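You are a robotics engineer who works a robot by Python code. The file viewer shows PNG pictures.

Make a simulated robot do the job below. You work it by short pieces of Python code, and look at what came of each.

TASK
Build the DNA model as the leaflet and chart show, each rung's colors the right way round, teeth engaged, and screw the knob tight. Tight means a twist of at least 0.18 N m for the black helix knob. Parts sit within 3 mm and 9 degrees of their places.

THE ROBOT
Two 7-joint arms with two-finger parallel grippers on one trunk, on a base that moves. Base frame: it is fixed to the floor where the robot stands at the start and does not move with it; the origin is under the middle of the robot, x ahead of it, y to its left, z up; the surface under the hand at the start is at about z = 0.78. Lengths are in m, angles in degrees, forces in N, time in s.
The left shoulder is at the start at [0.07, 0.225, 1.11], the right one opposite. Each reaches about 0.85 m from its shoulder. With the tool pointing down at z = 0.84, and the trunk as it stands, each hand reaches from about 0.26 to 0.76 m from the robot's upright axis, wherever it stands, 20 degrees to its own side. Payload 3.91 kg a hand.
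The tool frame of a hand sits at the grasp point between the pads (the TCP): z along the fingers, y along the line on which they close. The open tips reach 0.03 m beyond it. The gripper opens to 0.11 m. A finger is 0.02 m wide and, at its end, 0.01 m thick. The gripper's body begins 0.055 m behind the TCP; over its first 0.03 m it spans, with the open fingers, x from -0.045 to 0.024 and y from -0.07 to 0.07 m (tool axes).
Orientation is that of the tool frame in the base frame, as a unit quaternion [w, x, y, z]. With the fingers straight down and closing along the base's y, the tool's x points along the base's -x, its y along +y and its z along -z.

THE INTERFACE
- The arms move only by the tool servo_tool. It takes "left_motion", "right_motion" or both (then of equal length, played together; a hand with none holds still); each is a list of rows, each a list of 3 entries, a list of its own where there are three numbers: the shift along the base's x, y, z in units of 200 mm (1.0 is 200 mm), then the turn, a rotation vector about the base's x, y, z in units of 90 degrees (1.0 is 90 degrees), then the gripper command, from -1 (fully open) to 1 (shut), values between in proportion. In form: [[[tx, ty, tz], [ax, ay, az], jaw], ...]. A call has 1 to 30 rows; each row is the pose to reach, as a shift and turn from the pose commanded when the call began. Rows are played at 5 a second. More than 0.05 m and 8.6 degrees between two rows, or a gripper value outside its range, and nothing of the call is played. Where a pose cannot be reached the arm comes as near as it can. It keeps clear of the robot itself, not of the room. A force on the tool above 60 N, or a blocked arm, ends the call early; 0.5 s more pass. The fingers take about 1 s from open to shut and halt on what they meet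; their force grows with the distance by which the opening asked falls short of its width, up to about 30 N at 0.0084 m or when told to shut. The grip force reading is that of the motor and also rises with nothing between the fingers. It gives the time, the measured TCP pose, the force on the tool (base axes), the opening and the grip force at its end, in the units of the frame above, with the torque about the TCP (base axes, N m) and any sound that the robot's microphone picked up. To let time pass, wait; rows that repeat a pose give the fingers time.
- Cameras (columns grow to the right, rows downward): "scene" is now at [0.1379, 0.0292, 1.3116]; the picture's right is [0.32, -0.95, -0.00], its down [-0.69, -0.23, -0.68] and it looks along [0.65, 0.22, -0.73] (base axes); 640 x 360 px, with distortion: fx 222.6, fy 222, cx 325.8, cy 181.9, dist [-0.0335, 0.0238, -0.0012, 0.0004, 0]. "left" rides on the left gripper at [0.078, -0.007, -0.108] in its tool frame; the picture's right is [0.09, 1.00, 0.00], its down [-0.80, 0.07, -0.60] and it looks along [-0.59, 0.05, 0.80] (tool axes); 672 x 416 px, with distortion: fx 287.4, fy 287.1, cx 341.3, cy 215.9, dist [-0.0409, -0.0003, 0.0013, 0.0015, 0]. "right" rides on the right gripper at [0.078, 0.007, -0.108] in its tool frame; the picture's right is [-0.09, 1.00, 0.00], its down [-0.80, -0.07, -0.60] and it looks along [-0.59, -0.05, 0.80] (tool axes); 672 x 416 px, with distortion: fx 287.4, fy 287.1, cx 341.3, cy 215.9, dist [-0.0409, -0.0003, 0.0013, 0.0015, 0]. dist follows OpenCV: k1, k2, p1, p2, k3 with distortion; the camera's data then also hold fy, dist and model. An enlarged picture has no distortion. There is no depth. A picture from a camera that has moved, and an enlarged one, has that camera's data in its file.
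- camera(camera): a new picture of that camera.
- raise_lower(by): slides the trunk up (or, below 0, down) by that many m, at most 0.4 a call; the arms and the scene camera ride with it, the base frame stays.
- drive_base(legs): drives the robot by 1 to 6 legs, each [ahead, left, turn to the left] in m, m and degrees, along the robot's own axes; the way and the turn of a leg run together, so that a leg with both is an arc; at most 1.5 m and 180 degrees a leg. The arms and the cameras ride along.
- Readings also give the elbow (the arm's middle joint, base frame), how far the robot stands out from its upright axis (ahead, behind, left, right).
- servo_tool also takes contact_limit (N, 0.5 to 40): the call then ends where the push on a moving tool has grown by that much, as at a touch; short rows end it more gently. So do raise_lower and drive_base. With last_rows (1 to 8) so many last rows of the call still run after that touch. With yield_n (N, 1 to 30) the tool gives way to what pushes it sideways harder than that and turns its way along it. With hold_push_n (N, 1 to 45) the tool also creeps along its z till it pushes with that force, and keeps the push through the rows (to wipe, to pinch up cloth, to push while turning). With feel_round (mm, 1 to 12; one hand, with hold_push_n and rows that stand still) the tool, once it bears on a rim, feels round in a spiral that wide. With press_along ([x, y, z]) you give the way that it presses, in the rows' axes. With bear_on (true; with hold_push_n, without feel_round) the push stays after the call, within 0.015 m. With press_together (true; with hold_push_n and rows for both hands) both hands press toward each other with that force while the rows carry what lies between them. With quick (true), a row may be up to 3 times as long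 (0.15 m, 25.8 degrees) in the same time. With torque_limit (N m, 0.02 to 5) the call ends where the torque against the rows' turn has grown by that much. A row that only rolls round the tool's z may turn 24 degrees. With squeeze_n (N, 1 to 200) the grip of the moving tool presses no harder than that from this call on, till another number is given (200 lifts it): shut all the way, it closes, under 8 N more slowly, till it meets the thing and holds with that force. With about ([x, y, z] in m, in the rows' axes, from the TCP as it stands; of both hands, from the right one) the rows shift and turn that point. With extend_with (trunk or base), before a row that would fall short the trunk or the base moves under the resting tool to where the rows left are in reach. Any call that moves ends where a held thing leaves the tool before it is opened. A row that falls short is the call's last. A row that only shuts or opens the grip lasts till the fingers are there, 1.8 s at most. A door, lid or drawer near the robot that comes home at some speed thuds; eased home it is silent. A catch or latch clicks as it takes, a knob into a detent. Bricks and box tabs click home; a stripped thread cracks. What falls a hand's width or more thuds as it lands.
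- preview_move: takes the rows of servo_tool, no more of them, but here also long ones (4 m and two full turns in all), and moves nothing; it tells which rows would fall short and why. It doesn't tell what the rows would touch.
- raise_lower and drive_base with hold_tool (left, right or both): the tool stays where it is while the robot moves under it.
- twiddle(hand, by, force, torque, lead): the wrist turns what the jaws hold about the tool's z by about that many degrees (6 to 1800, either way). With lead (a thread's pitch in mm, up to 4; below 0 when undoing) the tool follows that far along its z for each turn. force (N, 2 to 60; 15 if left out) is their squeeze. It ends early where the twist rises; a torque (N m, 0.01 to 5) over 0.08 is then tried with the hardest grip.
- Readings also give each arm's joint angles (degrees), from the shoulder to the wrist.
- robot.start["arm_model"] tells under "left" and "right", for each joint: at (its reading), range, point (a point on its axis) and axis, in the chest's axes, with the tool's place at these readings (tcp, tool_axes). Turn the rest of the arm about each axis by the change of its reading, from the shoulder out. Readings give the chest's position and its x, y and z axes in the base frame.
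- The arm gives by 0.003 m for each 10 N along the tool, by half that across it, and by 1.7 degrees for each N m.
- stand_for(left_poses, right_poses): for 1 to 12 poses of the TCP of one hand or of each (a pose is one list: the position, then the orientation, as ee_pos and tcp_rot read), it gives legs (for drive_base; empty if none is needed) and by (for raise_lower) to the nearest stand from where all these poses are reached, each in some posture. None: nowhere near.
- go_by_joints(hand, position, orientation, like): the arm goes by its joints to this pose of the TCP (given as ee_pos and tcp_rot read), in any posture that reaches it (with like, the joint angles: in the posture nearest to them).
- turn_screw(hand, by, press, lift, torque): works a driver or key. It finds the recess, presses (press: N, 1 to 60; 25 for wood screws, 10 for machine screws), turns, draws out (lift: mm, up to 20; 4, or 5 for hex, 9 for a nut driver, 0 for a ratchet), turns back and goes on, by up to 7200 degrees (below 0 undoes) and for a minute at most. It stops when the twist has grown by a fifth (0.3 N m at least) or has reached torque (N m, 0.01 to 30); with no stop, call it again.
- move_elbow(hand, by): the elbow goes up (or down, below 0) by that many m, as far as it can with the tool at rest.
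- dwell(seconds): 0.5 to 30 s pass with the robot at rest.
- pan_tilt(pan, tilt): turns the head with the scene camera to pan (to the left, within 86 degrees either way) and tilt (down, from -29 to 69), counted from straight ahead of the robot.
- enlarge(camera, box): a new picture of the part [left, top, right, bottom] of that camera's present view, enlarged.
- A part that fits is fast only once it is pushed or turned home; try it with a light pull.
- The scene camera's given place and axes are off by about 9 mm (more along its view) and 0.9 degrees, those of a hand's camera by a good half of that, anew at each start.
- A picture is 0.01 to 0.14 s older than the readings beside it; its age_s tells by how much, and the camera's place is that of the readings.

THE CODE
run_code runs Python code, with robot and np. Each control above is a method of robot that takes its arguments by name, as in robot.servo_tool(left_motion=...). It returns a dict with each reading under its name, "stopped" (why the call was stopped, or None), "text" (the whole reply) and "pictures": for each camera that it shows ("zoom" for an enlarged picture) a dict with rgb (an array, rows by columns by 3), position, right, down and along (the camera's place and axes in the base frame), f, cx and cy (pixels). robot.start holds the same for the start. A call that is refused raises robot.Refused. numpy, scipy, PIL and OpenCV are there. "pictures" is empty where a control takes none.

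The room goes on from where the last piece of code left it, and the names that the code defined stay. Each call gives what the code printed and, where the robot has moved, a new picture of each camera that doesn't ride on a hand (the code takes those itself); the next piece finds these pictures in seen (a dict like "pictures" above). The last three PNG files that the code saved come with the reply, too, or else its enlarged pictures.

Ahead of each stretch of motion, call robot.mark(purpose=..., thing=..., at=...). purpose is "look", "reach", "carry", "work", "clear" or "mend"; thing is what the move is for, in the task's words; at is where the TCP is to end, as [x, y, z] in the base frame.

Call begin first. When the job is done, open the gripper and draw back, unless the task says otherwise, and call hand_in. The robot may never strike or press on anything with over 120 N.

Request:
begin()

```text
The code runs in /workdir/runs/start0.
time: 0.0
left_ee_pos: [0.4273, 0.2831, 1.0328]
left_tcp_rot: [-0.001, 0.0, 1.0, 0.0]
left_ft_force: [1.3, -1.0, -0.1]
left_torque: [-0.02, 0.0, -0.01]
left_finger_gap: 0.1099
left_gripper_force: 0.1
left_joint angles: [-17.3, 138.4, 31.2, 112.9, -73.2, 43.3, 140.7]
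left_elbow: [0.1553, 0.4175, 1.3252]
right_ee_pos: [0.3027, -0.0529, 1.112]
right_tcp_rot: [-0.002, 0.001, 1.0, -0.001]
right_ft_force: [0.2, 0.5, 0.4]
right_torque: [0.01, 0.03, 0.02]
right_finger_gap: 0.1101
right_gripper_force: 0.0
right_joint angles: [161.1, 26.0, -107.1, 120.9, -67.8, 62.1, -172.1]
right_elbow: [0.1658, -0.3389, 1.367]
trunk travel left (down, up): [-0.605, 0.335]
robot x, y, heading: [0.0047, -0.0005, 0.4]
stands out: [0.478, 0.265, 0.498, 0.406]
chest position: [0.0049, 0.0011, 1.1098]
chest axes: [[1.0, 0.0, -0.0029], [0.0, 1.0, -0.0008], [0.0029, 0.0008, 1.0]]
head pan, tilt: [18.5, 46.6]
at 0 s; pictures: scene
```

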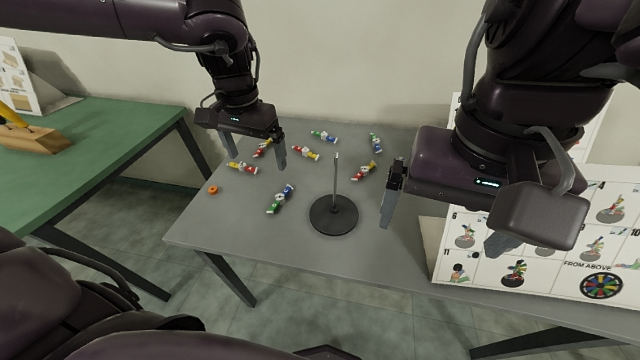

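```python
from PIL import Image
import cv2
print(robot.start.keys())
def save(p,name):
    Image.fromarray(np.asarray(p['rgb']).astype(np.uint8)).save(name)
for c in ['left','right']:
    r=robot.camera(camera=c)
    p=r['pictures'][c]
    print(c,{k:v for k,v in p.items() if k!='rgb'})
    save(p,c+'.png')
r=robot.enlarge(camera='scene',box=[190,110,410,250])
print(r['text'])
p=r['pictures']['zoom']
print({k:v for k,v in p.items() if k!='rgb'}, p['rgb'].shape)
save(p,'z.png')
```

```text
dict_keys(['stopped', 'text', 'time', 'left_ee_pos', 'left_tcp_rot', 'left_ft_force', 'left_torque', 'left_finger_gap', 'left_gripper_force', 'left_joint angles', 'left_elbow', 'right_ee_pos', 'right_tcp_rot', 'right_ft_force', 'right_torque', 'right_finger_gap', 'right_gripper_force', 'right_joint angles', 'right_elbow', 'trunk travel left (down, up)', 'robot x, y, heading', 'stands out', 'chest position', 'chest axes', 'head pan, tilt', 'pictures', 'arm_model'])
left {'position': array([0.3493, 0.2782, 1.142 ]), 'right': array([-8.620e-02,  9.963e-01, -5.000e-04]), 'down': array([0.8011, 0.0696, 0.5944]), 'along': array([ 0.5922,  0.0508, -0.8042]), 'f': 287.4, 'cx': 341.3, 'cy': 215.9, 'fy': 287.1, 'dist': array([-0.0409, -0.0003,  0.0013,  0.0015,  0.    ]), 'model': 'radial', 'age_s': 0.13}
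right {'position': array([ 0.226 , -0.0468,  1.2197]), 'right': array([ 0.0891,  0.996 , -0.0023]), 'down': array([ 0.8025, -0.0705,  0.5924]), 'along': array([ 0.59  , -0.0547, -0.8056]), 'f': 287.4, 'cx': 341.3, 'cy': 215.9, 'fy': 287.1, 'dist': array([-0.0409, -0.0003,  0.0013,  0.0015,  0.    ]), 'model': 'radial', 'age_s': 0.126}
2.53 times; it has an f, cx and cy of its own
{'position': array([0.1379, 0.0292, 1.3116]), 'right': array([ 3.168e-01, -9.485e-01, -1.000e-04]), 'down': array([-0.6913, -0.2308, -0.6847]), 'along': array([ 0.6494,  0.217 , -0.7289]), 'f': 562.2, 'cx': 386.4, 'cy': 183.6, 'age_s': 0.107} (358, 640, 3)
at 0 s; pictures: left.png, right.png, z.png
```

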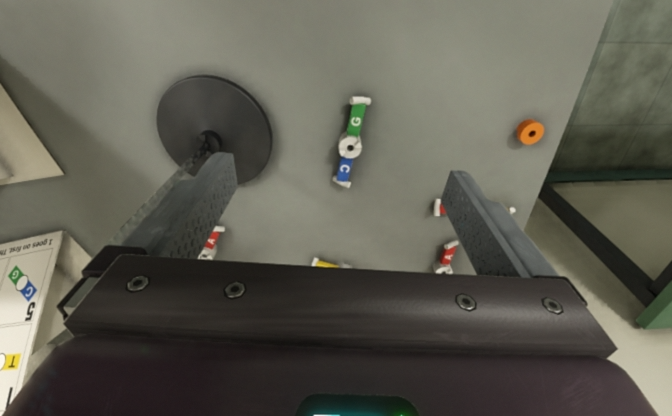

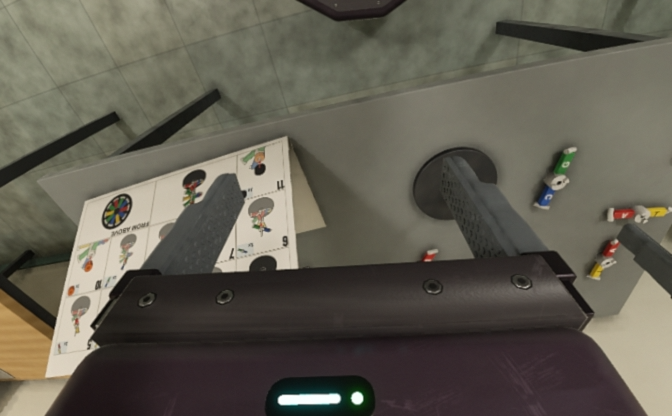

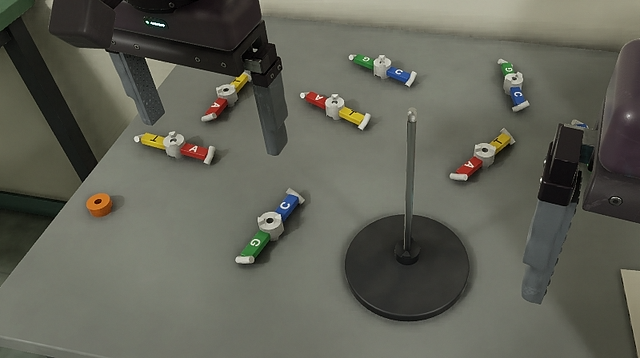

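```python
def zoom(cam,box,name):
    r=robot.enlarge(camera=cam,box=box); p=r['pictures']['zoom']; save(p,name); return p
z1=zoom('left',[290,90,410,195],'z1.png')
z2=zoom('scene',[235,170,341,230],'z2.png')
z3=zoom('scene',[285,125,391,185],'z3.png')
r=robot.preview_move(right_motion=[[[-0.6,-1.9,0],[0,0,0],-1]])
print(r['text'])
print(robot.start['arm_model'])
```

```text
right hand would fall short: row 1 (row 1: joint 1, 7 at its end (1 is at the shoulder); short by 0.366 m and 0.0 degrees; the last pose is in reach with the trunk moved by 0.05 m; with extend_with the robot looks for a place from which the rows are in reach)
{'left': {'at': [-17.27, 138.37, 31.19, 112.87, -73.23, 43.27, 140.66], 'range': [[-66.0, 170.0], [-23.0, 147.0], [-147.0, 147.0], [2.0, 144.0], [-84.0, 84.0], [-115.0, 115.0], [-172.0, 172.0]], 'point': [[0.0668, 0.1541, 0.0005], [0.0668, 0.2241, 0.0006], [0.0866, 0.2838, 0.0649], [0.1511, 0.4154, 0.2166], [0.3792, 0.2494, 0.1714], [0.4192, 0.2821, 0.117], [0.4195, 0.2822, 0.062]], 'axis': [[0.0, -1.0, -0.0008], [0.9558, 0.0003, -0.2941], [-0.2198, -0.6637, -0.715], [0.3279, 0.64, -0.6949], [-0.5596, -0.461, -0.6887], [-0.6342, 0.7732, -0.0022], [-0.0048, -0.0011, 1.0]], 'slides': [False, False, False, False, False, False, False], 'tcp': [0.4202, 0.2823, -0.073], 'tool_axes': [[-1.0, -0.0003, -0.0048], [-0.0003, 1.0, 0.0011], [0.0048, 0.0011, -1.0]]}, 'right': {'at': [161.1, 26.0, -107.07, 120.85, -67.78, 62.1, -172.13], 'range': [[-66.0, 170.0], [-23.0, 147.0], [-147.0, 147.0], [2.0, 144.0], [-84.0, 84.0], [-115.0, 115.0], [-172.0, 172.0]], 'point': [[0.0668, -0.1559, 0.0003], [0.0668, -0.2259, 0.0002], [0.0928, -0.2655, 0.0768], [0.1616, -0.3405, 0.2615], [0.2296, -0.0649, 0.2291], [0.2954, -0.0559, 0.1943], [0.2957, -0.0559, 0.1393]], 'axis':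 [[0.0, -1.0, -0.0008], [0.947, 0.0003, -0.3212], [0.2886, -0.4391, 0.8508], [-0.864, 0.2634, 0.4291], [0.4594, 0.0635, 0.886], [-0.136, 0.9907, -0.0005], [0.0048, 0.0002, -1.0]], 'slides': [False, False, False, False, False, False, False], 'tcp': [0.2963, -0.0558, 0.0043], 'tool_axes': [[-1.0, 0.0009, -0.0048], [0.0009, 1.0, 0.0002], [0.0048, 0.0002, -1.0]]}}
at 0 s; pictures: scene, z1.png, z2.png, z3.png
```

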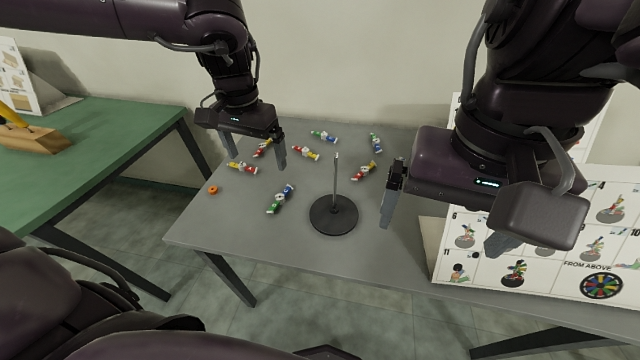

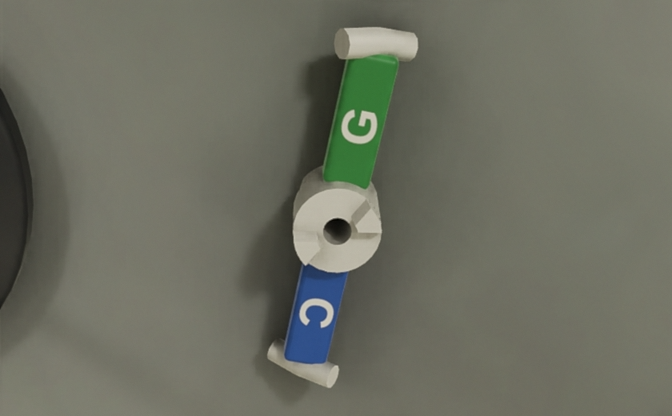

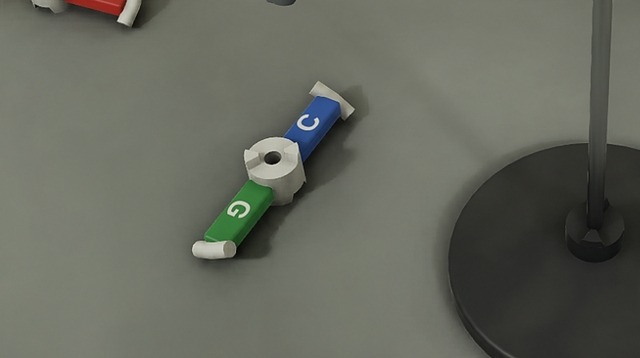

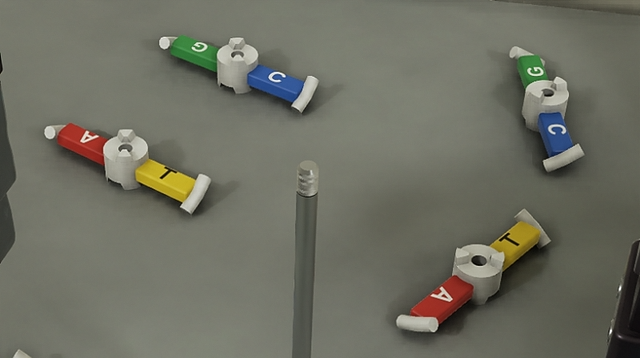

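```python
from scipy.spatial.transform import Rotation as Rot
for d,yaw in [([-0.05,-0.35,0],-45),([-0.05,-0.35,0],45),([-0.1,-0.4,0],-60),([-0.1,-0.4,-0.05],-90),([0,-0.35,0],0),([-0.15,-0.42,0.0],-90),([-0.1,-0.4,-0.1],-45)]:
    r=robot.preview_move(right_motion=[[list(np.array(d)/0.2),[0,0,yaw/90],-1]])
    print(d,yaw,r['text'])
```

```text
[-0.05, -0.35, 0] -45 right hand would fall short: row 1 (row 1: joint 1, 7 at its end (1 is at the shoulder); short by 0.287 m and 36.0 degrees; the last pose is in reach with the trunk moved by 0.05 m; with extend_with the robot looks for a place from which the rows are in reach)
[-0.05, -0.35, 0] 45 right hand would fall short: row 1 (row 1: joint 1, 7 at its end (1 is at the shoulder); short by 0.337 m and 43.0 degrees; the last pose is in reach with the trunk moved by 0.05 m; with extend_with the robot looks for a place from which the rows are in reach)
[-0.1, -0.4, 0] -60 right hand would fall short: row 1 (row 1: joint 1, 7 at its end (1 is at the shoulder); short by 0.311 m and 45.0 degrees; the last pose is in reach with the trunk moved by 0.05 m; with extend_with the robot looks for a place from which the rows are in reach)
[-0.1, -0.4, -0.05] -90 right hand would fall short: row 1 (row 1: joint 1, 5 at its end (1 is at the shoulder); short by 0.288 m and 62.0 degrees; another posture of the arm reaches the last pose; with extend_with the robot looks for a place from which the rows are in reach)
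[0, -0.35, 0] 0 right hand would fall short: row 1 (row 1: joint 1, 7 at its end (1 is at the shoulder); short by 0.326 m and 0.0 degrees; another posture of the arm reaches the last pose; with extend_with the robot looks for a place from which the rows are in reach)
[-0.15, -0.42, 0.0] -90 right hand would fall short: row 1 (row 1: joint 1, 5 at its end (1 is at the shoulder); short by 0.333 m and 67.0 degrees; another posture of the arm reaches the last pose; with extend_with the robot looks for a place from which the rows are in reach)
[-0.1, -0.4, -0.1] -45 right hand would fall short: row 1 (row 1: joint 1, 7 at its end (1 is at the shoulder); short by 0.306 m and 32.0 degrees; another posture of the arm reaches the last pose; with extend_with the robot looks for a place from which the rows are in reach)
at 0 s; pictures: scene
```

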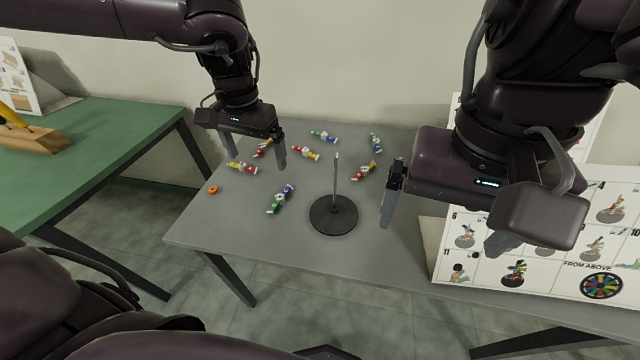

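```python
from scipy.optimize import least_squares
np.set_printoptions(precision=4,suppress=True,linewidth=160)
AM=robot.start['arm_model']
ST=dict(robot.start)
def fk(hand,q,st=None,pts=False):
    st=st or ST
    m=AM[hand]; R=np.eye(3); t=np.zeros(3); P=[]
    for i in range(7):
        a=np.array(m['axis'][i]); a=a/np.linalg.norm(a); p=np.array(m['point'][i])
        P.append(R@p+t)
        Ri=Rot.from_rotvec(a*np.radians(q[i]-m['at'][i])).as_matrix()
        t=R@(p-Ri@p)+t; R=R@Ri
    C=np.array(st['chest axes']).T; c=np.array(st['chest position'])
    pos=C@(R@np.array(m['tcp'])+t)+c; Rt=C@R@np.array(m['tool_axes']).T
    if pts: return pos,Rt,np.array([C@p+c for p in P])
    return pos,Rt
def q2R(q): return Rot.from_quat([q[1],q[2],q[3],q[0]]).as_matrix()
def R2q(R):
    q=Rot.from_matrix(R).as_quat(); return [float(q[3]),float(q[0]),float(q[1]),float(q[2])]
RD=np.diag([-1.,1,-1])
def Rz(a): return Rot.from_euler('z',a,degrees=True).as_matrix()
def Ry(a): return Rot.from_euler('y',a,degrees=True).as_matrix()
def Rx(a): return Rot.from_euler('x',a,degrees=True).as_matrix()
def ik(hand,pos,R,q0,w=1e-4,st=None,qref=None):
    rg=np.array(AM[hand]['range']); q0=np.clip(np.array(q0,float),rg[:,0]+.01,rg[:,1]-.01)
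    qr=q0 if qref is None else np.array(qref)
    def f(q):
        p,Rt=fk(hand,q,st)
        return np.r_[(p-pos)*5,Rot.from_matrix(Rt@R.T).as_rotvec(),w*(q-qr)]
    s=least_squares(f,q0,bounds=(rg[:,0],rg[:,1]),max_nfev=60)
    return s.x,np.linalg.norm(s.fun[:6])
for h in ['left','right']:
    print(fk(h,ST[h+'_joint angles'],pts=True))
rng=np.random.default_rng(0)
rg=np.array(AM['right']['range'])
for pos,R in [([0.25,-0.45,1.05],RD),([0.22,-0.2,0.9],RD),([0.28,-0.1,0.88],Rz(45)@Ry(-45)@RD)]:
    print(pos)
    for k in range(10):
        q,e=ik('right',np.array(pos),R,rng.uniform(rg[:,0],rg[:,1]),w=1e-5)
        if e<0.003: print(q.round(0),fk('right',q,pts=True)[2][3])
```

```text
(array([0.4247, 0.2831, 1.0351]), array([[-1.    ,  0.    ,  0.001 ],
       [ 0.    ,  1.    ,  0.0003],
       [-0.001 ,  0.0003, -1.    ]]), array([[0.0717, 0.1552, 1.11  ],
       [0.0717, 0.2252, 1.11  ],
       [0.0917, 0.2849, 1.1742],
       [0.1568, 0.4166, 1.3257],
       [0.3846, 0.2504, 1.2797],
       [0.4244, 0.283 , 1.2251],
       [0.4245, 0.2831, 1.1701]]))
(array([ 0.3011, -0.055 ,  1.113 ]), array([[-1.    ,  0.0018,  0.0015],
       [ 0.0018,  1.    , -0.0017],
       [-0.0015, -0.0017, -1.    ]]), array([[ 0.0717, -0.1548,  1.11  ],
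       [ 0.0717, -0.2248,  1.11  ],
       [ 0.0979, -0.2643,  1.1865],
       [ 0.1673, -0.3392,  1.3711],
       [ 0.2352, -0.0637,  1.338 ],
       [ 0.3009, -0.0547,  1.303 ],
       [ 0.301 , -0.0548,  1.248 ]]))
[0.25, -0.45, 1.05]
[170. -16. 113. 130.  30.  57. 139.] [ 0.1304 -0.158   1.3972]
[0.22, -0.2, 0.9]
[0.28, -0.1, 0.88]
at 0 s; pictures: none, as the robot has not moved
```

```python
def ikall(hand,pos,R,n=16,st=None):
    rg=np.array(AM[hand]['range']); out=[]
    for k in range(n):
        q,e=ik(hand,np.array(pos),R,rng.uniform(rg[:,0],rg[:,1]),w=2e-5,qref=rg.mean(1),st=st)
        if e<0.004 and not any(np.abs(q-o).max()<15 for o in out): out.append(q)
    return out
for pos,R in [([0.35,-0.3,0.9],RD),([0.15,-0.4,0.85],RD),([0.25,-0.25,0.85],RD),([0.3,-0.08,0.88],Rz(45)@Ry(-45)@RD),([0.3,-0.05,0.9],RD)]:
    print(pos)
    for q in ikall('right',pos,R): print(q.round(0),fk('right',q,pts=True)[2][3])
for d,rv in [([-0.05,-0.2,-0.25],[0,0,0]),([-0.1,-0.3,-0.25],[0,0,0]),([-0.1,-0.3,-0.25],[0,-30,0]),([-0.05,-0.2,-0.25],[0,-45,0]),([0,0,-0.2],[0,-45,0]),([0,0,-0.2],[30,-30,0])]:
    r=robot.preview_move(right_motion=[[list(np.array(d)/0.2),list(np.array(rv)/90),-1]])
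    print(d,rv,r['text'])
print(r.keys())
```

```text
[0.35, -0.3, 0.9]
[-22. 117.  25. 133. -73.  18. 146.] [ 0.1423 -0.4886  1.2359]
[ 142.   72. -136.  132.  -84.   14.  145.] [ 0.1491 -0.505   1.1868]
[0.15, -0.4, 0.85]
[0.25, -0.25, 0.85]
[0.3, -0.08, 0.88]
[0.3, -0.05, 0.9]
[ 106.   25.  -92.  132.  -84.   14. -163.] [ 0.341  -0.3341  1.1868]
[-0.05, -0.2, -0.25] [0, 0, 0] right hand would fall short: row 1 (row 1: joint 4, 7 at its end (1 is at the shoulder); short by 0.177 m and 0.0 degrees; the last pose is in reach with the trunk moved by 0.1 m; with extend_with the robot looks for a place from which the rows are in reach)
[-0.1, -0.3, -0.25] [0, 0, 0] right hand would fall short: row 1 (row 1: joint 1, 4, 7 at its end (1 is at the shoulder); short by 0.274 m and 0.0 degrees; the last pose is in reach with the trunk moved by 0.1 m; with extend_with the robot looks for a place from which the rows are in reach)
[-0.1, -0.3, -0.25] [0, -30, 0] right hand would fall short: row 1 (row 1: joint 4, 5 at its end (1 is at the shoulder); short by 0.296 m and 22.0 degrees; the last pose is in reach with the trunk moved by 0.15 m; with extend_with the robot looks for a place from which the rows are in reach)
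[-0.05, -0.2, -0.25] [0, -45, 0] right hand would fall short: row 1 (row 1: joint 4, 5 at its end (1 is at the shoulder); short by 0.228 m and 32.0 degrees; the last pose is in reach with the trunk moved by 0.15 m; with extend_with the robot looks for a place from which the rows are in reach)
[0, 0, -0.2] [0, -45, 0] right hand would fall short: row 1 (row 1: the arm would meet the robot's body; short by 0.104 m and 23.0 degrees; the last pose is in reach with the trunk moved by 0.15 m; with extend_with the robot looks for a place from which the rows are in reach)
[0, 0, -0.2] [30, -30, 0] right hand would fall short: row 1 (row 1: joint 4 at its end (1 is at the shoulder); short by 0.107 m and 23.0 degrees; the last pose is in reach with the trunk moved by 0.15 m; with extend_with the robot looks for a place from which the rows are in reach)
dict_keys(['stopped', 'text', 'right hand would fall short', 'pictures'])
at 0 s; pictures: scene
```

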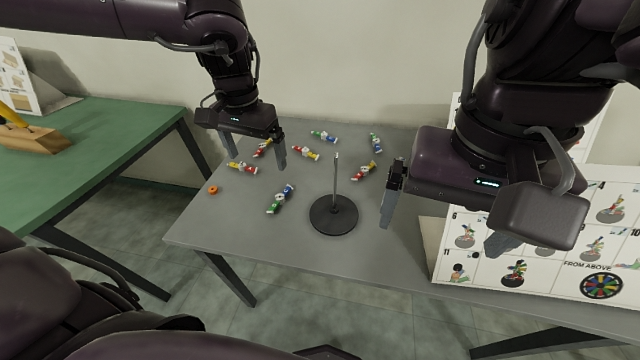

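```python
for q in [[0,0,0,2,0,0,0],[0,0,0,90,0,0,0],[0,45,0,90,0,0,0],[45,0,0,90,0,0,0],[0,0,-45,90,0,0,0],[0,0,0,90,-80,45,0],[0,0,0,90,0,45,0],[161,26,-147,120,-68,62,-172],[161,80,-147,120,-68,62,-172],[120,70,-107,100,-68,40,-172],[90,60,-90,100,-68,20,-160],[60,60,-90,100,-68,20,-160],[30,60,-60,110,-68,20,-160],[0,60,-30,110,-68,20,-160],[-20,50,-20,110,-68,20,-160]]:
    p,R,P=fk('right',q,pts=True); print(q,'tcp',p,'z',R[:,2],'x',R[:,0],'elb',P[3],'wr',P[5])
def ray(p,u,v):
    if 'dist' in p:
        K=np.array([[p['f'],0,p['cx']],[0,p.get('fy',p['f']),p['cy']],[0,0,1]])
        x,y=cv2.undistortPoints(np.array([[[u,v]]],float),K,np.array(p['dist']))[0,0]
    else: x,y=(u-p['cx'])/p['f'],(v-p['cy'])/p['f']
    d=p['along']+x*p['right']+y*p['down']; return np.array(p['position']),d/np.linalg.norm(d)
def onz(p,u,v,z):
    o,d=ray(p,u,v); return o+d*(z-o[2])/d[2]
def proj(p,X):
    X=np.atleast_2d(X)-p['position']; c=np.c_[X@p['right'],X@p['down'],X@p['along']]
    K=np.array([[p['f'],0,p['cx']],[0,p.get('fy',p['f']),p['cy']],[0,0,1]])
    return cv2.projectPoints(c,np.zeros(3),np.zeros(3),K,np.array(p.get('dist',np.zeros(5)),float))[0][:,0]
def tri(obs):
    A=np.zeros((3,3));b=np.zeros(3);rs=[ray(*o) for o in obs]
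    for o,d in rs:
        M=np.eye(3)-np.outer(d,d);A+=M;b+=M@o
    X=np.linalg.solve(A,b); return X,[float(np.linalg.norm(np.cross(X-o,d))) for o,d in rs]
S0=seen['scene']
print('hub',tri([(z1,337,231),(z2,272,157)]))
for n,uv in dict(stand=(334,213),leafL=(432,282),leafR=(639,305),tabc=(163,238),tabe=(639,330),tabfar=(300,115)).items(): print(n,onz(S0,*uv,0.78))
```

```text
[0, 0, 0, 2, 0, 0, 0] tcp [ 0.0909 -0.2248  0.2597] z [ 0.035  -0.0001 -0.9994] x [-0.9994  0.0001 -0.035 ] elb [ 0.0917 -0.2249  0.8101] wr [ 0.0843 -0.2248  0.4496]
[0, 0, 0, 90, 0, 0, 0] tcp [ 0.6417 -0.2248  0.79  ] z [ 1.     -0.0002  0.0001] x [ 0.0001 -0.     -1.    ] elb [ 0.0917 -0.2249  0.8101] wr [ 0.4517 -0.2249  0.7901]
[0, 45, 0, 90, 0, 0, 0] tcp [ 0.6417 -0.4511  0.8838] z [ 1.     -0.0001  0.0002] x [ 0.     -0.7071 -0.7071] elb [ 0.0917 -0.437   0.898 ] wr [ 0.4517 -0.4511  0.8839]
[45, 0, 0, 90, 0, 0, 0] tcp [ 0.701  -0.2248  1.2868] z [ 0.7071 -0.0002  0.7072] x [ 0.7072 -0.     -0.7071] elb [ 0.2979 -0.2249  0.9121] wr [ 0.5666 -0.2249  1.1525]
[0, 0, -45, 90, 0, 0, 0] tcp [0.4747 0.1782 0.79  ] z [ 0.7073  0.7069 -0.    ] x [ 0.     -0.0001 -1.    ] elb [ 0.0859 -0.2108  0.8101] wr [0.3404 0.0438 0.7901]
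[0, 0, 0, 90, -80, 45, 0] tcp [ 0.413  -0.0187  0.9244] z [0.1229 0.6964 0.7071] x [ 0.123   0.6963 -0.7071] elb [ 0.0917 -0.2249  0.8101] wr [ 0.3897 -0.151   0.7901]
[0, 0, 0, 90, 0, 45, 0] tcp [ 0.5861 -0.2248  0.9244] z [ 0.7071 -0.0002  0.7072] x [ 0.7072 -0.0002 -0.7071] elb [ 0.0917 -0.2249  0.8101] wr [ 0.4517 -0.2249  0.7901]
[161, 26, -147, 120, -68, 62, -172] tcp [ 0.3459 -0.2185  1.0174] z [-0.3291 -0.0958 -0.9394] x [-0.782   0.5853  0.2143] elb [ 0.1769 -0.3466  1.364 ] wr [ 0.4084 -0.2003  1.1959]
[161, 80, -147, 120, -68, 62, -172] tcp [ 0.3473 -0.2225  1.0215] z [-0.2208  0.749  -0.6247] x [-0.6208  0.3861  0.6823] elb [ 0.108  -0.5184  1.1639] wr [ 0.3893 -0.3648  1.1402]
[120, 70, -107, 100, -68, 40, -172] tcp [ 0.4977 -0.2535  1.0072] z [ 0.1266  0.6266 -0.769 ] x [-0.5914  0.67    0.4487] elb [ 0.1789 -0.5002  1.1652] wr [ 0.4736 -0.3726  1.1533]
[90, 60, -90, 100, -68, 20, -160] tcp [ 0.5012 -0.1959  0.875 ] z [ 0.05    0.4884 -0.8712] x [-0.417   0.8029  0.4261] elb [ 0.2389 -0.4747  1.1101] wr [ 0.4916 -0.2887  1.0405]
[60, 60, -90, 100, -68, 20, -160] tcp [ 0.3261 -0.1959  0.6917] z [-0.3923  0.4884 -0.7795] x [-0.148   0.8029  0.5775] elb [ 0.2165 -0.4747  1.0265] wr [ 0.4006 -0.2887  0.8399]
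[30, 60, -60, 110, -68, 20, -160] tcp [ 0.2705 -0.1201  0.7203] z [-0.4023  0.6931 -0.5982] x [-0.0917  0.6196  0.7796] elb [ 0.1628 -0.476   0.9723] wr [ 0.3469 -0.2518  0.834 ]
[0, 60, -30, 110, -68, 20, -160] tcp [ 0.2675 -0.1433  0.7133] z [-0.2503  0.8134 -0.5252] x [0.1115 0.5631 0.8189] elb [ 0.089  -0.4797  0.9515] wr [ 0.3149 -0.2978  0.8131]
[-20, 50, -20, 110, -68, 20, -160] tcp [ 0.1973 -0.1012  0.6961] z [-0.2276  0.9117 -0.342 ] x [0.346  0.404  0.8468] elb [ 0.0217 -0.4503  0.9176] wr [ 0.2404 -0.2744  0.7611]
hub (array([0.5024, 0.3018, 0.7842]), [0.0022704716794435444, 0.002270471679443785])
stand [0.5014 0.1256 0.78  ]
leafL [ 0.3863 -0.1472  0.78  ]
leafR [ 0.4808 -0.5493  0.78  ]
tabc [0.2773 0.535  0.78  ]
tabe [ 0.4256 -0.521   0.78  ]
tabfar [0.9742 0.4334 0.78  ]
at 0 s; pictures: none, as the robot has not moved
```

```python
def segd(P,a,b):
    t=np.clip((P-a)@(b-a)/((b-a)@(b-a)),0,1); return np.linalg.norm(P-a-t[:,None]*(b-a),axis=1)
cam=np.array([0.14,0,1.31])
tg=[np.array(a)*(1-s)+np.array(b)*s for a,b in [((0.39,-0.15,0.77),(0.49,-0.58,0.77)),((0.55,-0.11,0.97),(0.65,-0.54,0.97)),((0.75,-0.05,1.08),(0.75,-0.42,1.08))] for s in np.linspace(0,1,6)]
def armpts(h,q,st=None):
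    p,R,P=fk(h,q,st,pts=True); C=[P[1],P[3],P[4],P[5],p,p+R@[0.078,0,-0.108]]
    return np.array([a*(1-s)+b*s for a,b in zip(C[:-1],C[1:]) for s in np.linspace(0,1,5)])
def clr(q): 
    A=armpts('right',q); return min(segd(A,cam,t).min() for t in tg)
q0=np.array(ST['right_joint angles'])
for q in [[150,80,-130,50,-68,50,-165],[130,90,-130,40,-68,50,-165],[130,95,-110,40,-68,60,-165],[140,100,-130,60,-68,55,-165],[140,105,-135,70,-80,60,-165],[140,115,-135,85,-80,60,-165],[140,115,-135,85,-60,40,-165],[120,115,-120,75,-70,50,-165]]:
    p,R,P=fk('right',q,pts=True); print(q,'tcp',p,'z',R[:,2],'elb',P[3],'clr',round(clr(q),3))
```

```text
[150, 80, -130, 50, -68, 50, -165] tcp [ 0.5236 -0.6232  1.1298] z [ 0.8014  0.4489 -0.3952] elb [ 0.1164 -0.5176  1.1617] clr 0.184
[130, 90, -130, 40, -68, 50, -165] tcp [ 0.4185 -0.7191  0.9272] z [ 0.7417  0.3079 -0.5959] elb [ 0.0916 -0.5248  1.11  ] clr 0.184
[130, 95, -110, 40, -68, 60, -165] tcp [ 0.4265 -0.7216  1.056 ] z [ 0.9211  0.3611 -0.1458] elb [ 0.0703 -0.5253  1.1   ] clr 0.184
[140, 100, -130, 60, -68, 55, -165] tcp [ 0.4476 -0.6123  0.9604] z [ 0.7451  0.5729 -0.3415] elb [ 0.0577 -0.5229  1.0734] clr 0.161
[140, 105, -135, 70, -80, 60, -165] tcp [ 0.4016 -0.5235  0.9174] z [ 0.5516  0.7783 -0.3   ] elb [ 0.0413 -0.5182  1.0519] clr 0.073
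[140, 115, -135, 85, -80, 60, -165] tcp [ 0.3735 -0.4444  0.9049] z [ 0.4508  0.8737 -0.1828] elb [ 0.0092 -0.5026  1.0136] clr 0.03
[140, 115, -135, 85, -60, 40, -165] tcp [ 0.4363 -0.505   0.8694] z [ 0.6684  0.6175 -0.4147] elb [ 0.0092 -0.5026  1.0136] clr 0.022
[120, 115, -120, 75, -70, 50, -165] tcp [ 0.3457 -0.5741  0.8561] z [ 0.6564  0.5963 -0.4622] elb [-0.0196 -0.504   1.0458] clr 0.122
at 0 s; pictures: none, as the robot has not moved
```

```python
robot.mark(purpose='look',thing='leaflet and chart',at=list(ST['right_ee_pos']))
r=robot.pan_tilt(pan=-20,tilt=42); ST.update(r); print(r['text'])
```

```text
time: 1.4
left_ee_pos: [0.4276, 0.2836, 1.033]
left_tcp_rot: [-0.001, 0.0, 1.0, -0.001]
left_ft_force: [-0.9, -0.3, 0.7]
left_torque: [0.03, 0.0, -0.01]
left_finger_gap: 0.1099
left_gripper_force: 0.1
left_joint angles: [-17.3, 138.4, 31.1, 112.7, -73.3, 43.4, 140.5]
left_elbow: [0.1553, 0.4175, 1.3252]
right_ee_pos: [0.3025, -0.0529, 1.1122]
right_tcp_rot: [-0.002, 0.001, 1.0, -0.001]
right_ft_force: [-0.6, -0.6, 0.3]
right_torque: [-0.02, 0.02, 0.02]
right_finger_gap: 0.1101
right_gripper_force: 0.1
right_joint angles: [161.1, 25.9, -107.1, 120.8, -67.8, 62.2, -172.2]
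right_elbow: [0.1632, -0.339, 1.372]
trunk travel left (down, up): [-0.605, 0.335]
robot x, y, heading: [0.0047, -0.0005, 0.4]
stands out: [0.479, 0.265, 0.498, 0.406]
chest position: [0.0049, 0.0011, 1.1098]
chest axes: [[1.0, 0.0, -0.0029], [0.0, 1.0, -0.0008], [0.0029, 0.0008, 1.0]]
head pan, tilt: [-20.0, 42.0]
at 1 s; pictures: scene
```

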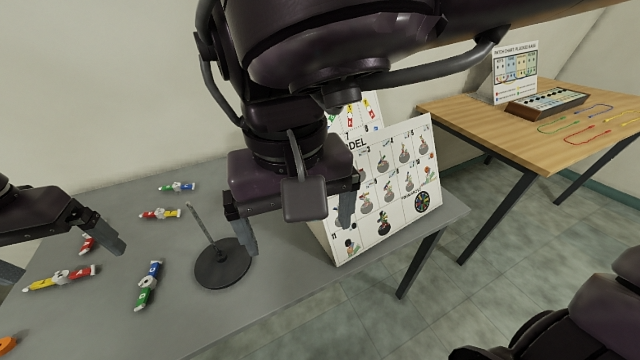

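```python
S1=seen['scene']
print({k:v for k,v in S1.items() if k!='rgb'})
print(onz(S1,443,203,0.77),onz(S1,337,267,0.77),onz(S1,545,176,0.77))
for z in [0.98,1.02,1.06]: print(onz(S1,430,113,z))
for q1 in [[150,90,-118,45,-68,45,-160],[155,95,-122,55,-68,40,-160],[150,100,-118,60,-68,30,-160]]:
    print(q1,clr(q1))
    for s in np.linspace(0,1,7):
        p,R,P=fk('right',q0*(1-s)+np.array(q1)*s,pts=True); print(p,R[:,2],P[3])
```

```text
{'position': array([ 0.1413, -0.0307,  1.3189]), 'right': array([-0.3415, -0.9399,  0.0018]), 'down': array([-0.6316,  0.2281, -0.741 ]), 'along': array([ 0.696 , -0.2541, -0.6715]), 'f': 222.6, 'cx': 325.8, 'cy': 181.9, 'fy': 222.0, 'dist': array([-0.0335,  0.0238, -0.0012,  0.0004,  0.    ]), 'model': 'radial', 'age_s': 0.126}
[ 0.4774 -0.5714  0.77  ] [ 0.3909 -0.1532  0.77  ] [ 0.4559 -1.0375  0.77  ]
[ 0.7062 -0.6234  0.98  ]
[ 0.6395 -0.5535  1.02  ]
[ 0.5728 -0.4835  1.06  ]
[150, 90, -118, 45, -68, 45, -160] 0.1841454623708779
[ 0.3011 -0.055   1.113 ] [ 0.0015 -0.0017 -1.    ] [ 0.1673 -0.3392  1.3711]
[ 0.372  -0.0654  1.1956] [ 0.0941  0.3353 -0.9374] [ 0.167  -0.3888  1.3433]
[ 0.4438 -0.1322  1.2684] [ 0.2448  0.5816 -0.7758] [ 0.1616 -0.4328  1.3076]
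[ 0.5032 -0.2493  1.3099] [ 0.4355  0.6988 -0.5675] [ 0.1509 -0.4695  1.2658]
[ 0.5358 -0.4     1.3041] [ 0.6366  0.6765 -0.3702] [ 0.1349 -0.4976  1.2194]
[ 0.5296 -0.5598  1.2444] [ 0.8127  0.5335 -0.2343] [ 0.1139 -0.5163  1.1703]
[ 0.478 -0.701  1.135] [ 0.9304  0.3126 -0.1917] [ 0.0886 -0.5248  1.1206]
[155, 95, -122, 55, -68, 40, -160] 0.18414213958931736
[ 0.3011 -0.055   1.113 ] [ 0.0015 -0.0017 -1.    ] [ 0.1673 -0.3392  1.3711]
[ 0.3703 -0.071   1.1904] [ 0.108   0.3217 -0.9407] [ 0.1629 -0.3925  1.3422]
[ 0.4384 -0.1387  1.2576] [ 0.2648  0.5561 -0.7878] [ 0.154  -0.4391  1.3042]
[ 0.494  -0.2515  1.2943] [ 0.4512  0.6683 -0.5914] [ 0.1405 -0.477   1.2586]
[ 0.5256 -0.3933  1.2852] [ 0.6395  0.6529 -0.4061] [ 0.1228 -0.5046  1.2074]
[ 0.5244 -0.5412  1.2231] [ 0.7997  0.5318 -0.2787] [ 0.1015 -0.5209  1.1528]
[ 0.4854 -0.6691  1.1108] [ 0.9064  0.3487 -0.2386] [ 0.0773 -0.5251  1.0971]
[150, 100, -118, 60, -68, 30, -160] 0.1841454623708779
[ 0.3011 -0.055   1.113 ] [ 0.0015 -0.0017 -1.    ] [ 0.1673 -0.3392  1.3711]
[ 0.3728 -0.072   1.1867] [ 0.1228  0.3252 -0.9376] [ 0.1652 -0.3961  1.3387]
[ 0.4445 -0.1421  1.2485] [ 0.2934  0.5498 -0.7821] [ 0.1568 -0.445   1.2961]
[ 0.503  -0.2588  1.2771] [ 0.4903  0.6385 -0.5933] [ 0.1418 -0.4837  1.2457]
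[ 0.5345 -0.4049  1.2569] [ 0.6799  0.5921 -0.4327] [ 0.1205 -0.5104  1.1902]
[ 0.5272 -0.5553  1.1819] [ 0.8259  0.444  -0.3476] [ 0.0936 -0.5238  1.1324]
[ 0.4749 -0.6813  1.0575] [ 0.8987  0.2506 -0.36  ] [ 0.0624 -0.5233  1.0752]
at 1 s; pictures: none, as the robot has not moved
```

```python
q1=[150,88,-117,48,-68,45,-160]
p,R=fk('right',q1); print(p)
robot.mark(purpose='look',thing='leaflet and chart',at=[float(x) for x in p])
r=robot.go_by_joints(hand='right',position=[float(x) for x in p],orientation=R2q(R),like=q1); ST.update(r); print(r['text'])
```

```text
[ 0.4928 -0.6745  1.1606]
time: 6.9
left_ee_pos: [0.4254, 0.2815, 1.0334]
left_tcp_rot: [-0.001, 0.0, 1.0, 0.0]
left_ft_force: [0.4, 0.0, -0.9]
left_torque: [0.01, 0.02, 0.01]
left_finger_gap: 0.1099
left_gripper_force: 0.0
left_joint angles: [-17.4, 138.2, 31.3, 112.8, -73.4, 43.2, 140.5]
left_elbow: [0.1553, 0.4175, 1.3252]
right_ee_pos: [0.492, -0.6736, 1.1582]
right_tcp_rot: [0.026, 0.709, 0.313, 0.631]
right_ft_force: [0.5, 0.3, 0.2]
right_torque: [-0.03, -0.03, 0.01]
right_finger_gap: 0.1101
right_gripper_force: 0.1
right_joint angles: [33.5, 108.6, -42.2, 65.2, 5.6, 58.3, -102.5]
right_elbow: [0.0345, -0.5147, 1.1854]
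trunk travel left (down, up): [-0.605, 0.335]
robot x, y, heading: [0.0047, -0.0005, 0.4]
stands out: [0.547, 0.265, 0.496, 0.799]
chest position: [0.0029, -0.0012, 1.11]
chest axes: [[1.0, 0.0, -0.0026], [0.0, 1.0, 0.0015], [0.0026, -0.0015, 1.0]]
head pan, tilt: [-20.0, 42.0]
at 7 s; pictures: scene
```

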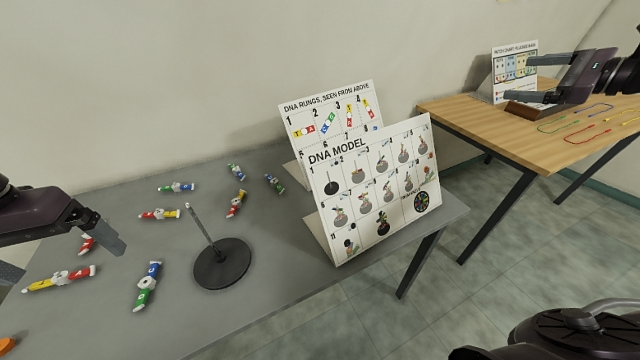

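```python
S2=seen['scene']
c1=zoom('scene',[270,75,400,165],'z1.png')
l1=zoom('scene',[300,110,450,200],'z2.png')
l2=zoom('scene',[300,180,450,270],'z3.png')
```

```text
at 7 s; pictures: z1.png, z2.png, z3.png
```

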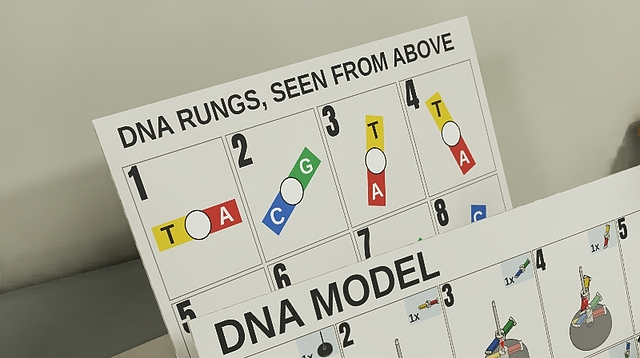

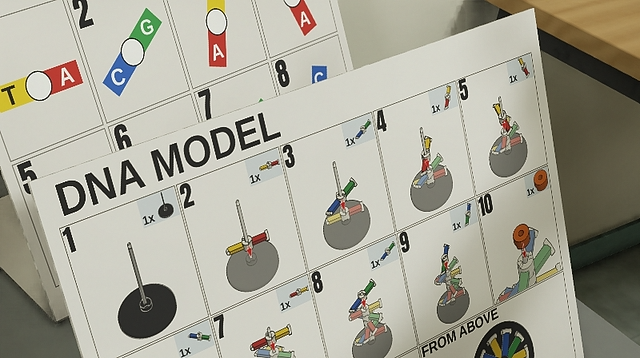

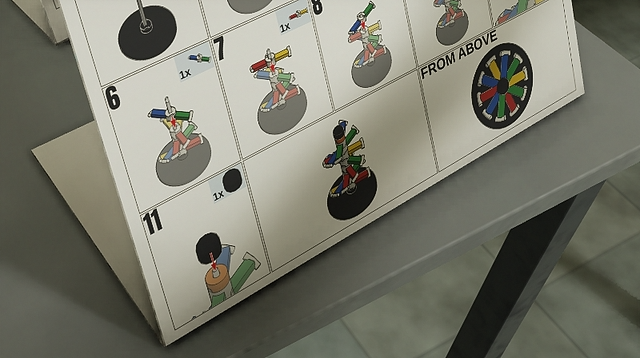

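```python
r=robot.camera(camera='right'); save(r['pictures']['right'],'right.png')
la=zoom('scene',[312,140,418,200],'za.png')
lb=zoom('scene',[318,175,424,235],'zb.png')
lc=zoom('scene',[345,118,451,178],'zc.png')
ld=zoom('scene',[345,160,451,220],'zd.png')
le=zoom('scene',[320,205,426,265],'ze.png')
# rectify the leaflet
def und(p,u,v):
    o,d=ray(p,u,v); return [d@S2['right']/(d@S2['along']),d@S2['down']/(d@S2['along'])]
cs=np.float32([und(l1,30,179),und(l1,534,8),und(l2,584,93),und(l2,165,346)])
W,H=1600,1130
Hm=cv2.getPerspectiveTransform(np.float32([[0,0],[W,0],[W,H],[0,H]]),cs)
out=np.zeros((H,W,3),np.uint8)
for p in [l1,l2,la,lb,lc,ld,le]:
    K=np.array([[p['f'],0,p['cx']],[0,p['f'],p['cy']],[0,0,1]])
    w=cv2.warpPerspective(np.asarray(p['rgb']),K@Hm,(W,H),flags=cv2.INTER_CUBIC|cv2.WARP_INVERSE_MAP)
    m=cv2.warpPerspective(np.ones(p['rgb'].shape[:2],np.uint8),K@Hm,(W,H),flags=cv2.INTER_NEAREST|cv2.WARP_INVERSE_MAP)
    m=cv2.erode(m,np.ones((13,13)))>0
    out[m]=w[m]
Image.fromarray(out).save('leaf.png')
t=zoom('scene',[0,130,330,330],'t.png')
save(r['pictures']['right'],'right.png')
```

```text
at 7 s; pictures: leaf.png, t.png, right.png
```

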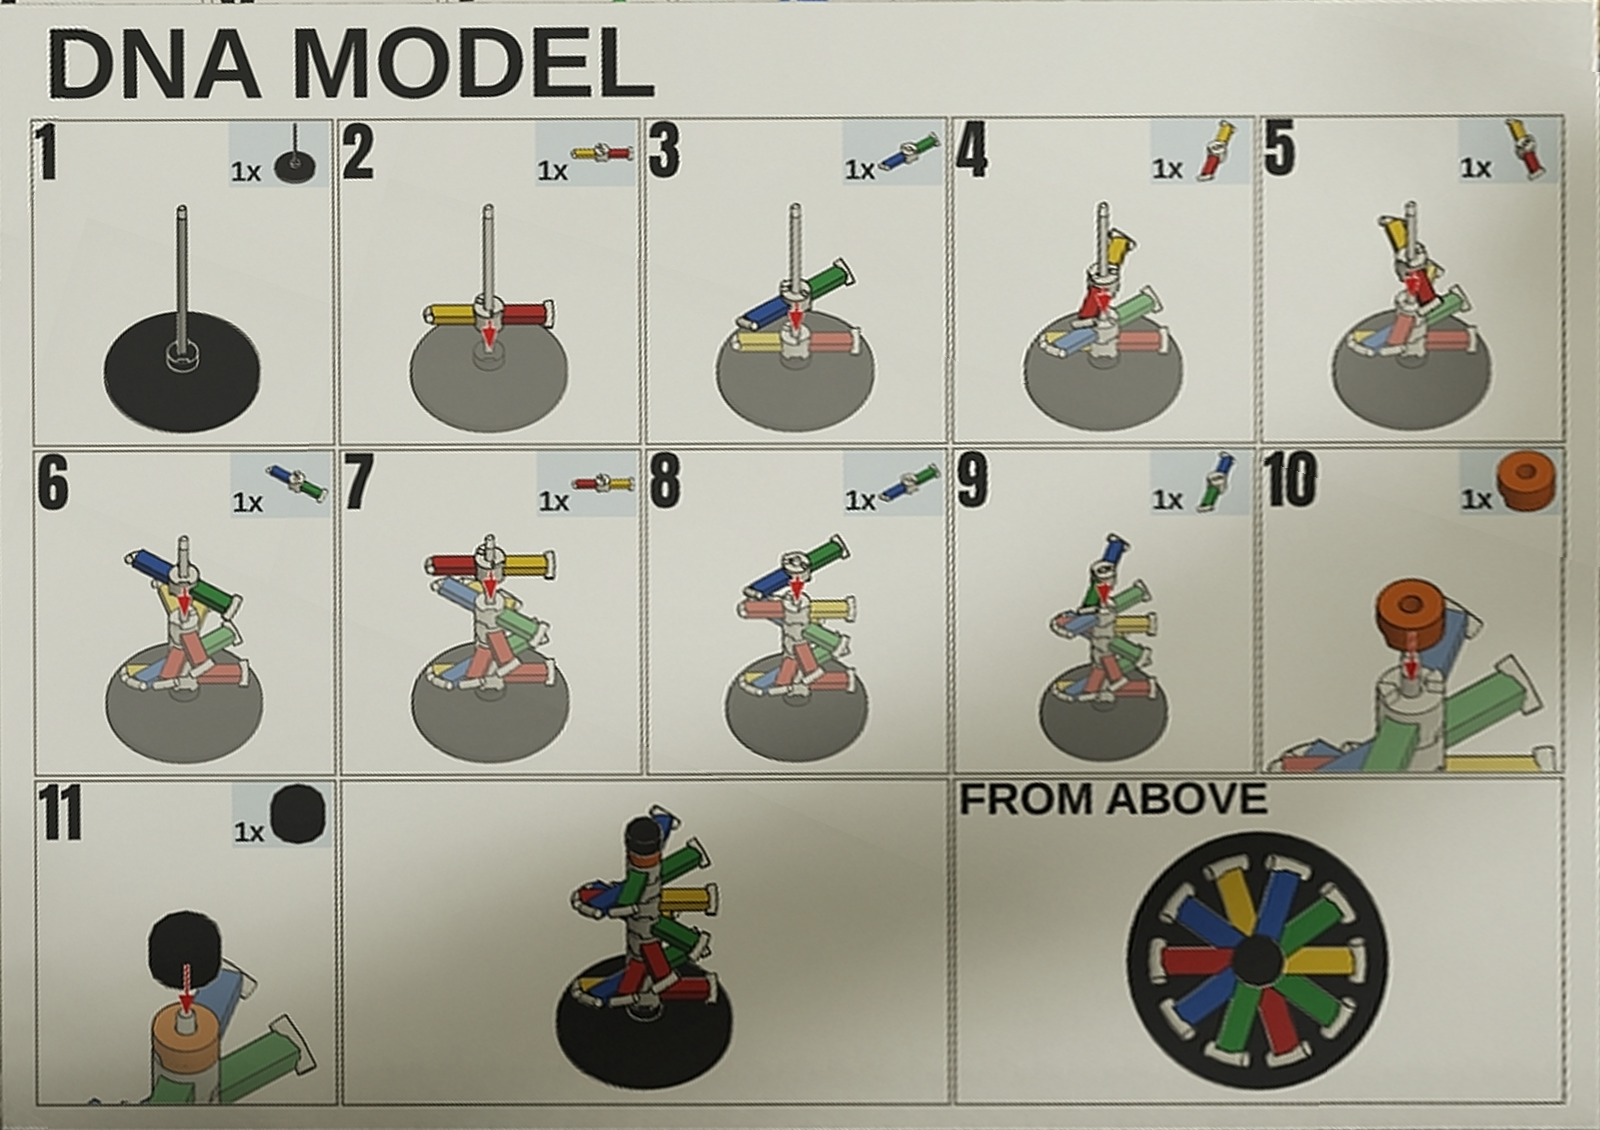

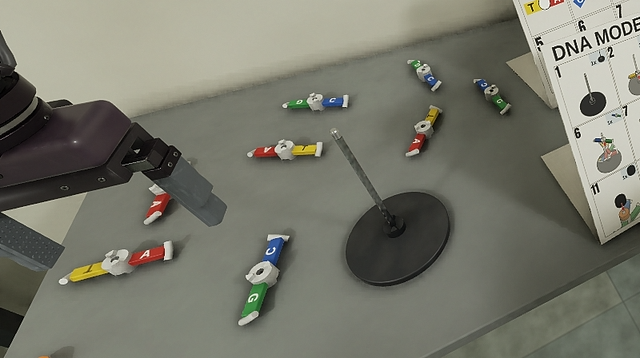

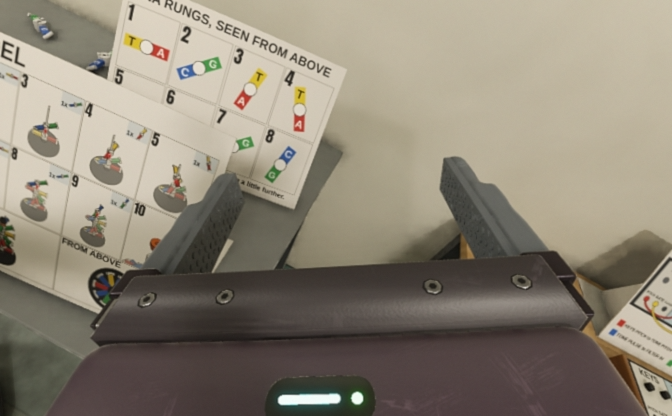

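```python
st1=zoom('scene',[170,228,276,292],'z1.png')
k1=zoom('scene',[50,195,156,255],'z2.png')
k2=zoom('left',[0,215,140,330],'z3.png')
```

```text
at 7 s; pictures: z1.png, z2.png, z3.png
```

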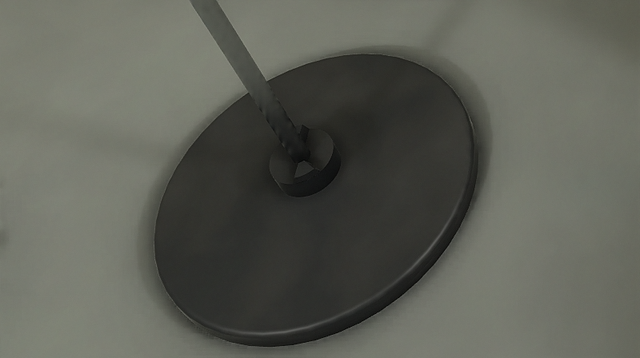

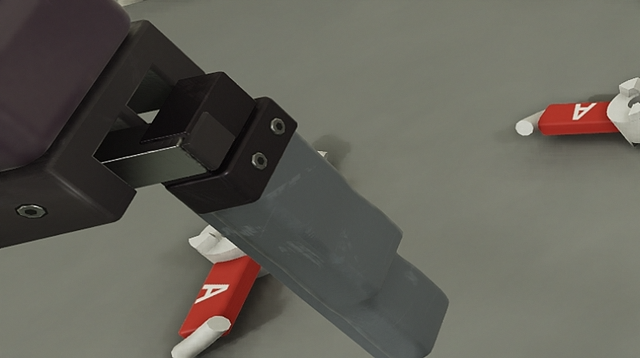

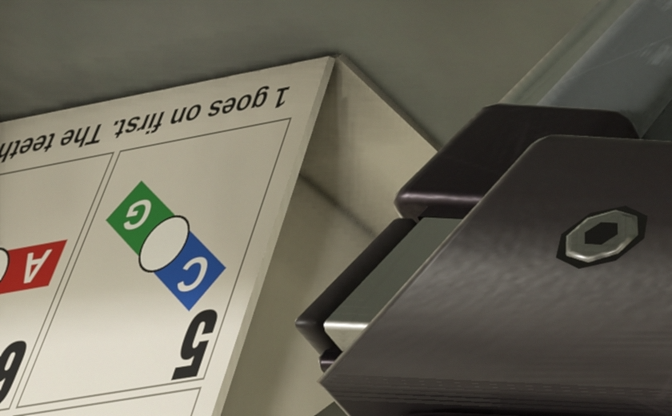

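```python
def zat(cam,X,full,name=None,z=6):
    u,v=proj(full,np.array(X,float))[0]; H,W=full['rgb'].shape[:2]
    w=W/z/2;h=H/z/2
    u=np.clip(u,w,W-w); v=np.clip(v,h,H-h)
    r=robot.enlarge(camera=cam,box=[int(round(u-w)),int(round(v-h)),int(round(u+w)),int(round(v+h))]); p=r['pictures']['zoom']
    if name: save(p,name)
    return p
def montage(items,name,half=60,sc=3,cols=4):
    tiles=[]
    for p,X,lab in items:
        u,v=proj(p,np.array(X,float))[0]; u=int(round(u));v=int(round(v))
        im=cv2.copyMakeBorder(np.asarray(p['rgb']),400,400,400,400,cv2.BORDER_CONSTANT)[v+400-half:v+400+half,u+400-half:u+400+half]
        im=cv2.resize(im,None,fx=sc,fy=sc,interpolation=cv2.INTER_CUBIC)
        cv2.putText(im,f'{lab} {u-half},{v-half}',(3,14),0,0.5,(0,255,255),1); tiles.append(im)
    while len(tiles)%cols: tiles.append(np.zeros_like(tiles[0]))
    Image.fromarray(np.vstack([np.hstack(tiles[i:i+cols]) for i in range(0,len(tiles),cols)])).save(name)
RU={}
for n,hub,a,b in [('ATa',(116,259),(170,250),(66,278)),('ATc',(285,146),(251,153),(320,149)),('ATd',(422,125),(410,153),(436,108)),('GCa',(260,272),(248,318),(277,238)),('GCb',(315,98),(285,106),(347,101)),('GCc',(424,69),(411,62),(436,86)),('GCd',(491,90),(506,109),(477,81))]:
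    h=onz(t,*hub,0.784); A=onz(t,*a,0.778);B=onz(t,*b,0.778); d=A-B
    RU[n]=(h,np.degrees(np.arctan2(d[1],d[0]))); print(n,h,RU[n][1],np.linalg.norm(d))
h=onz(S0,263,145,0.784);d=onz(S0,255,156,.778)-onz(S0,272,139,.778);RU['ATb']=(h,np.degrees(np.arctan2(d[1],d[0])));print(RU['ATb'])
L0=robot.camera(camera='left')['pictures']['left']; L0st=dict(ST)
print('boss',onz(st1,301,153,0.79),'teeth',onz(st1,303,169,0.793),onz(st1,301,131,0.793))
print('spacer',tri([(L0,532,133),(S0,212.5,188.5)]))
for z in [0.90,0.92,0.94]: print(onz(t,334,130,z),onz(S0,336.5,153,z))
S2z={n:zat('scene',RU[n][0],S2) for n in RU if n!='ATb'}
S2z['tip']=zoom('scene',[135,175,241,235],'z1.png')
L0z={'GCa':zat('left',RU['GCa'][0],L0),'sp':zoom('left',[476,98,588,168],'z2.png'),'boss':zoom('left',[152,110,264,180],'z3.png')}
montage([(S2z[n],RU[n][0],n) for n in S2z if n in RU],'m.png',half=110,sc=2)
```

```text
ATa [0.5939 0.488  0.784 ] -90.47185682286015 0.11667392279930064
ATc [0.7428 0.3061 0.784 ] 74.42172359790192 0.11686923640730178
ATd [0.7129 0.0762 0.784 ] 152.70181324238055 0.11340485726012169
GCa [0.5055 0.2969 0.784 ] 173.16321185431343 0.10902801171271256
GCb [0.8627 0.2728 0.784 ] 77.04345497964428 0.11702406748170371
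GCc [0.8844 0.0627 0.784 ] 23.95299388168415 0.11333450667503421
GCd [ 0.7664 -0.0617  0.784 ] -158.87750115949748 0.11201015797844156
(array([0.7171, 0.4788, 0.784 ]), np.float64(175.1367367020962))
boss [0.5148 0.126  0.79  ] teeth [0.5037 0.1243 0.793 ] [0.5248 0.1251 0.793 ]
spacer (array([0.4552, 0.5159, 0.7977]), [0.008056493910490172, 0.008056493910490327])
[0.6218 0.1717 0.9   ] [0.6234 0.1588 0.9   ]
[0.5989 0.1619 0.92  ] [0.5998 0.1525 0.92  ]
[0.5759 0.1521 0.94  ] [0.5762 0.1462 0.94  ]
at 7 s; pictures: z2.png, z3.png, m.png
```

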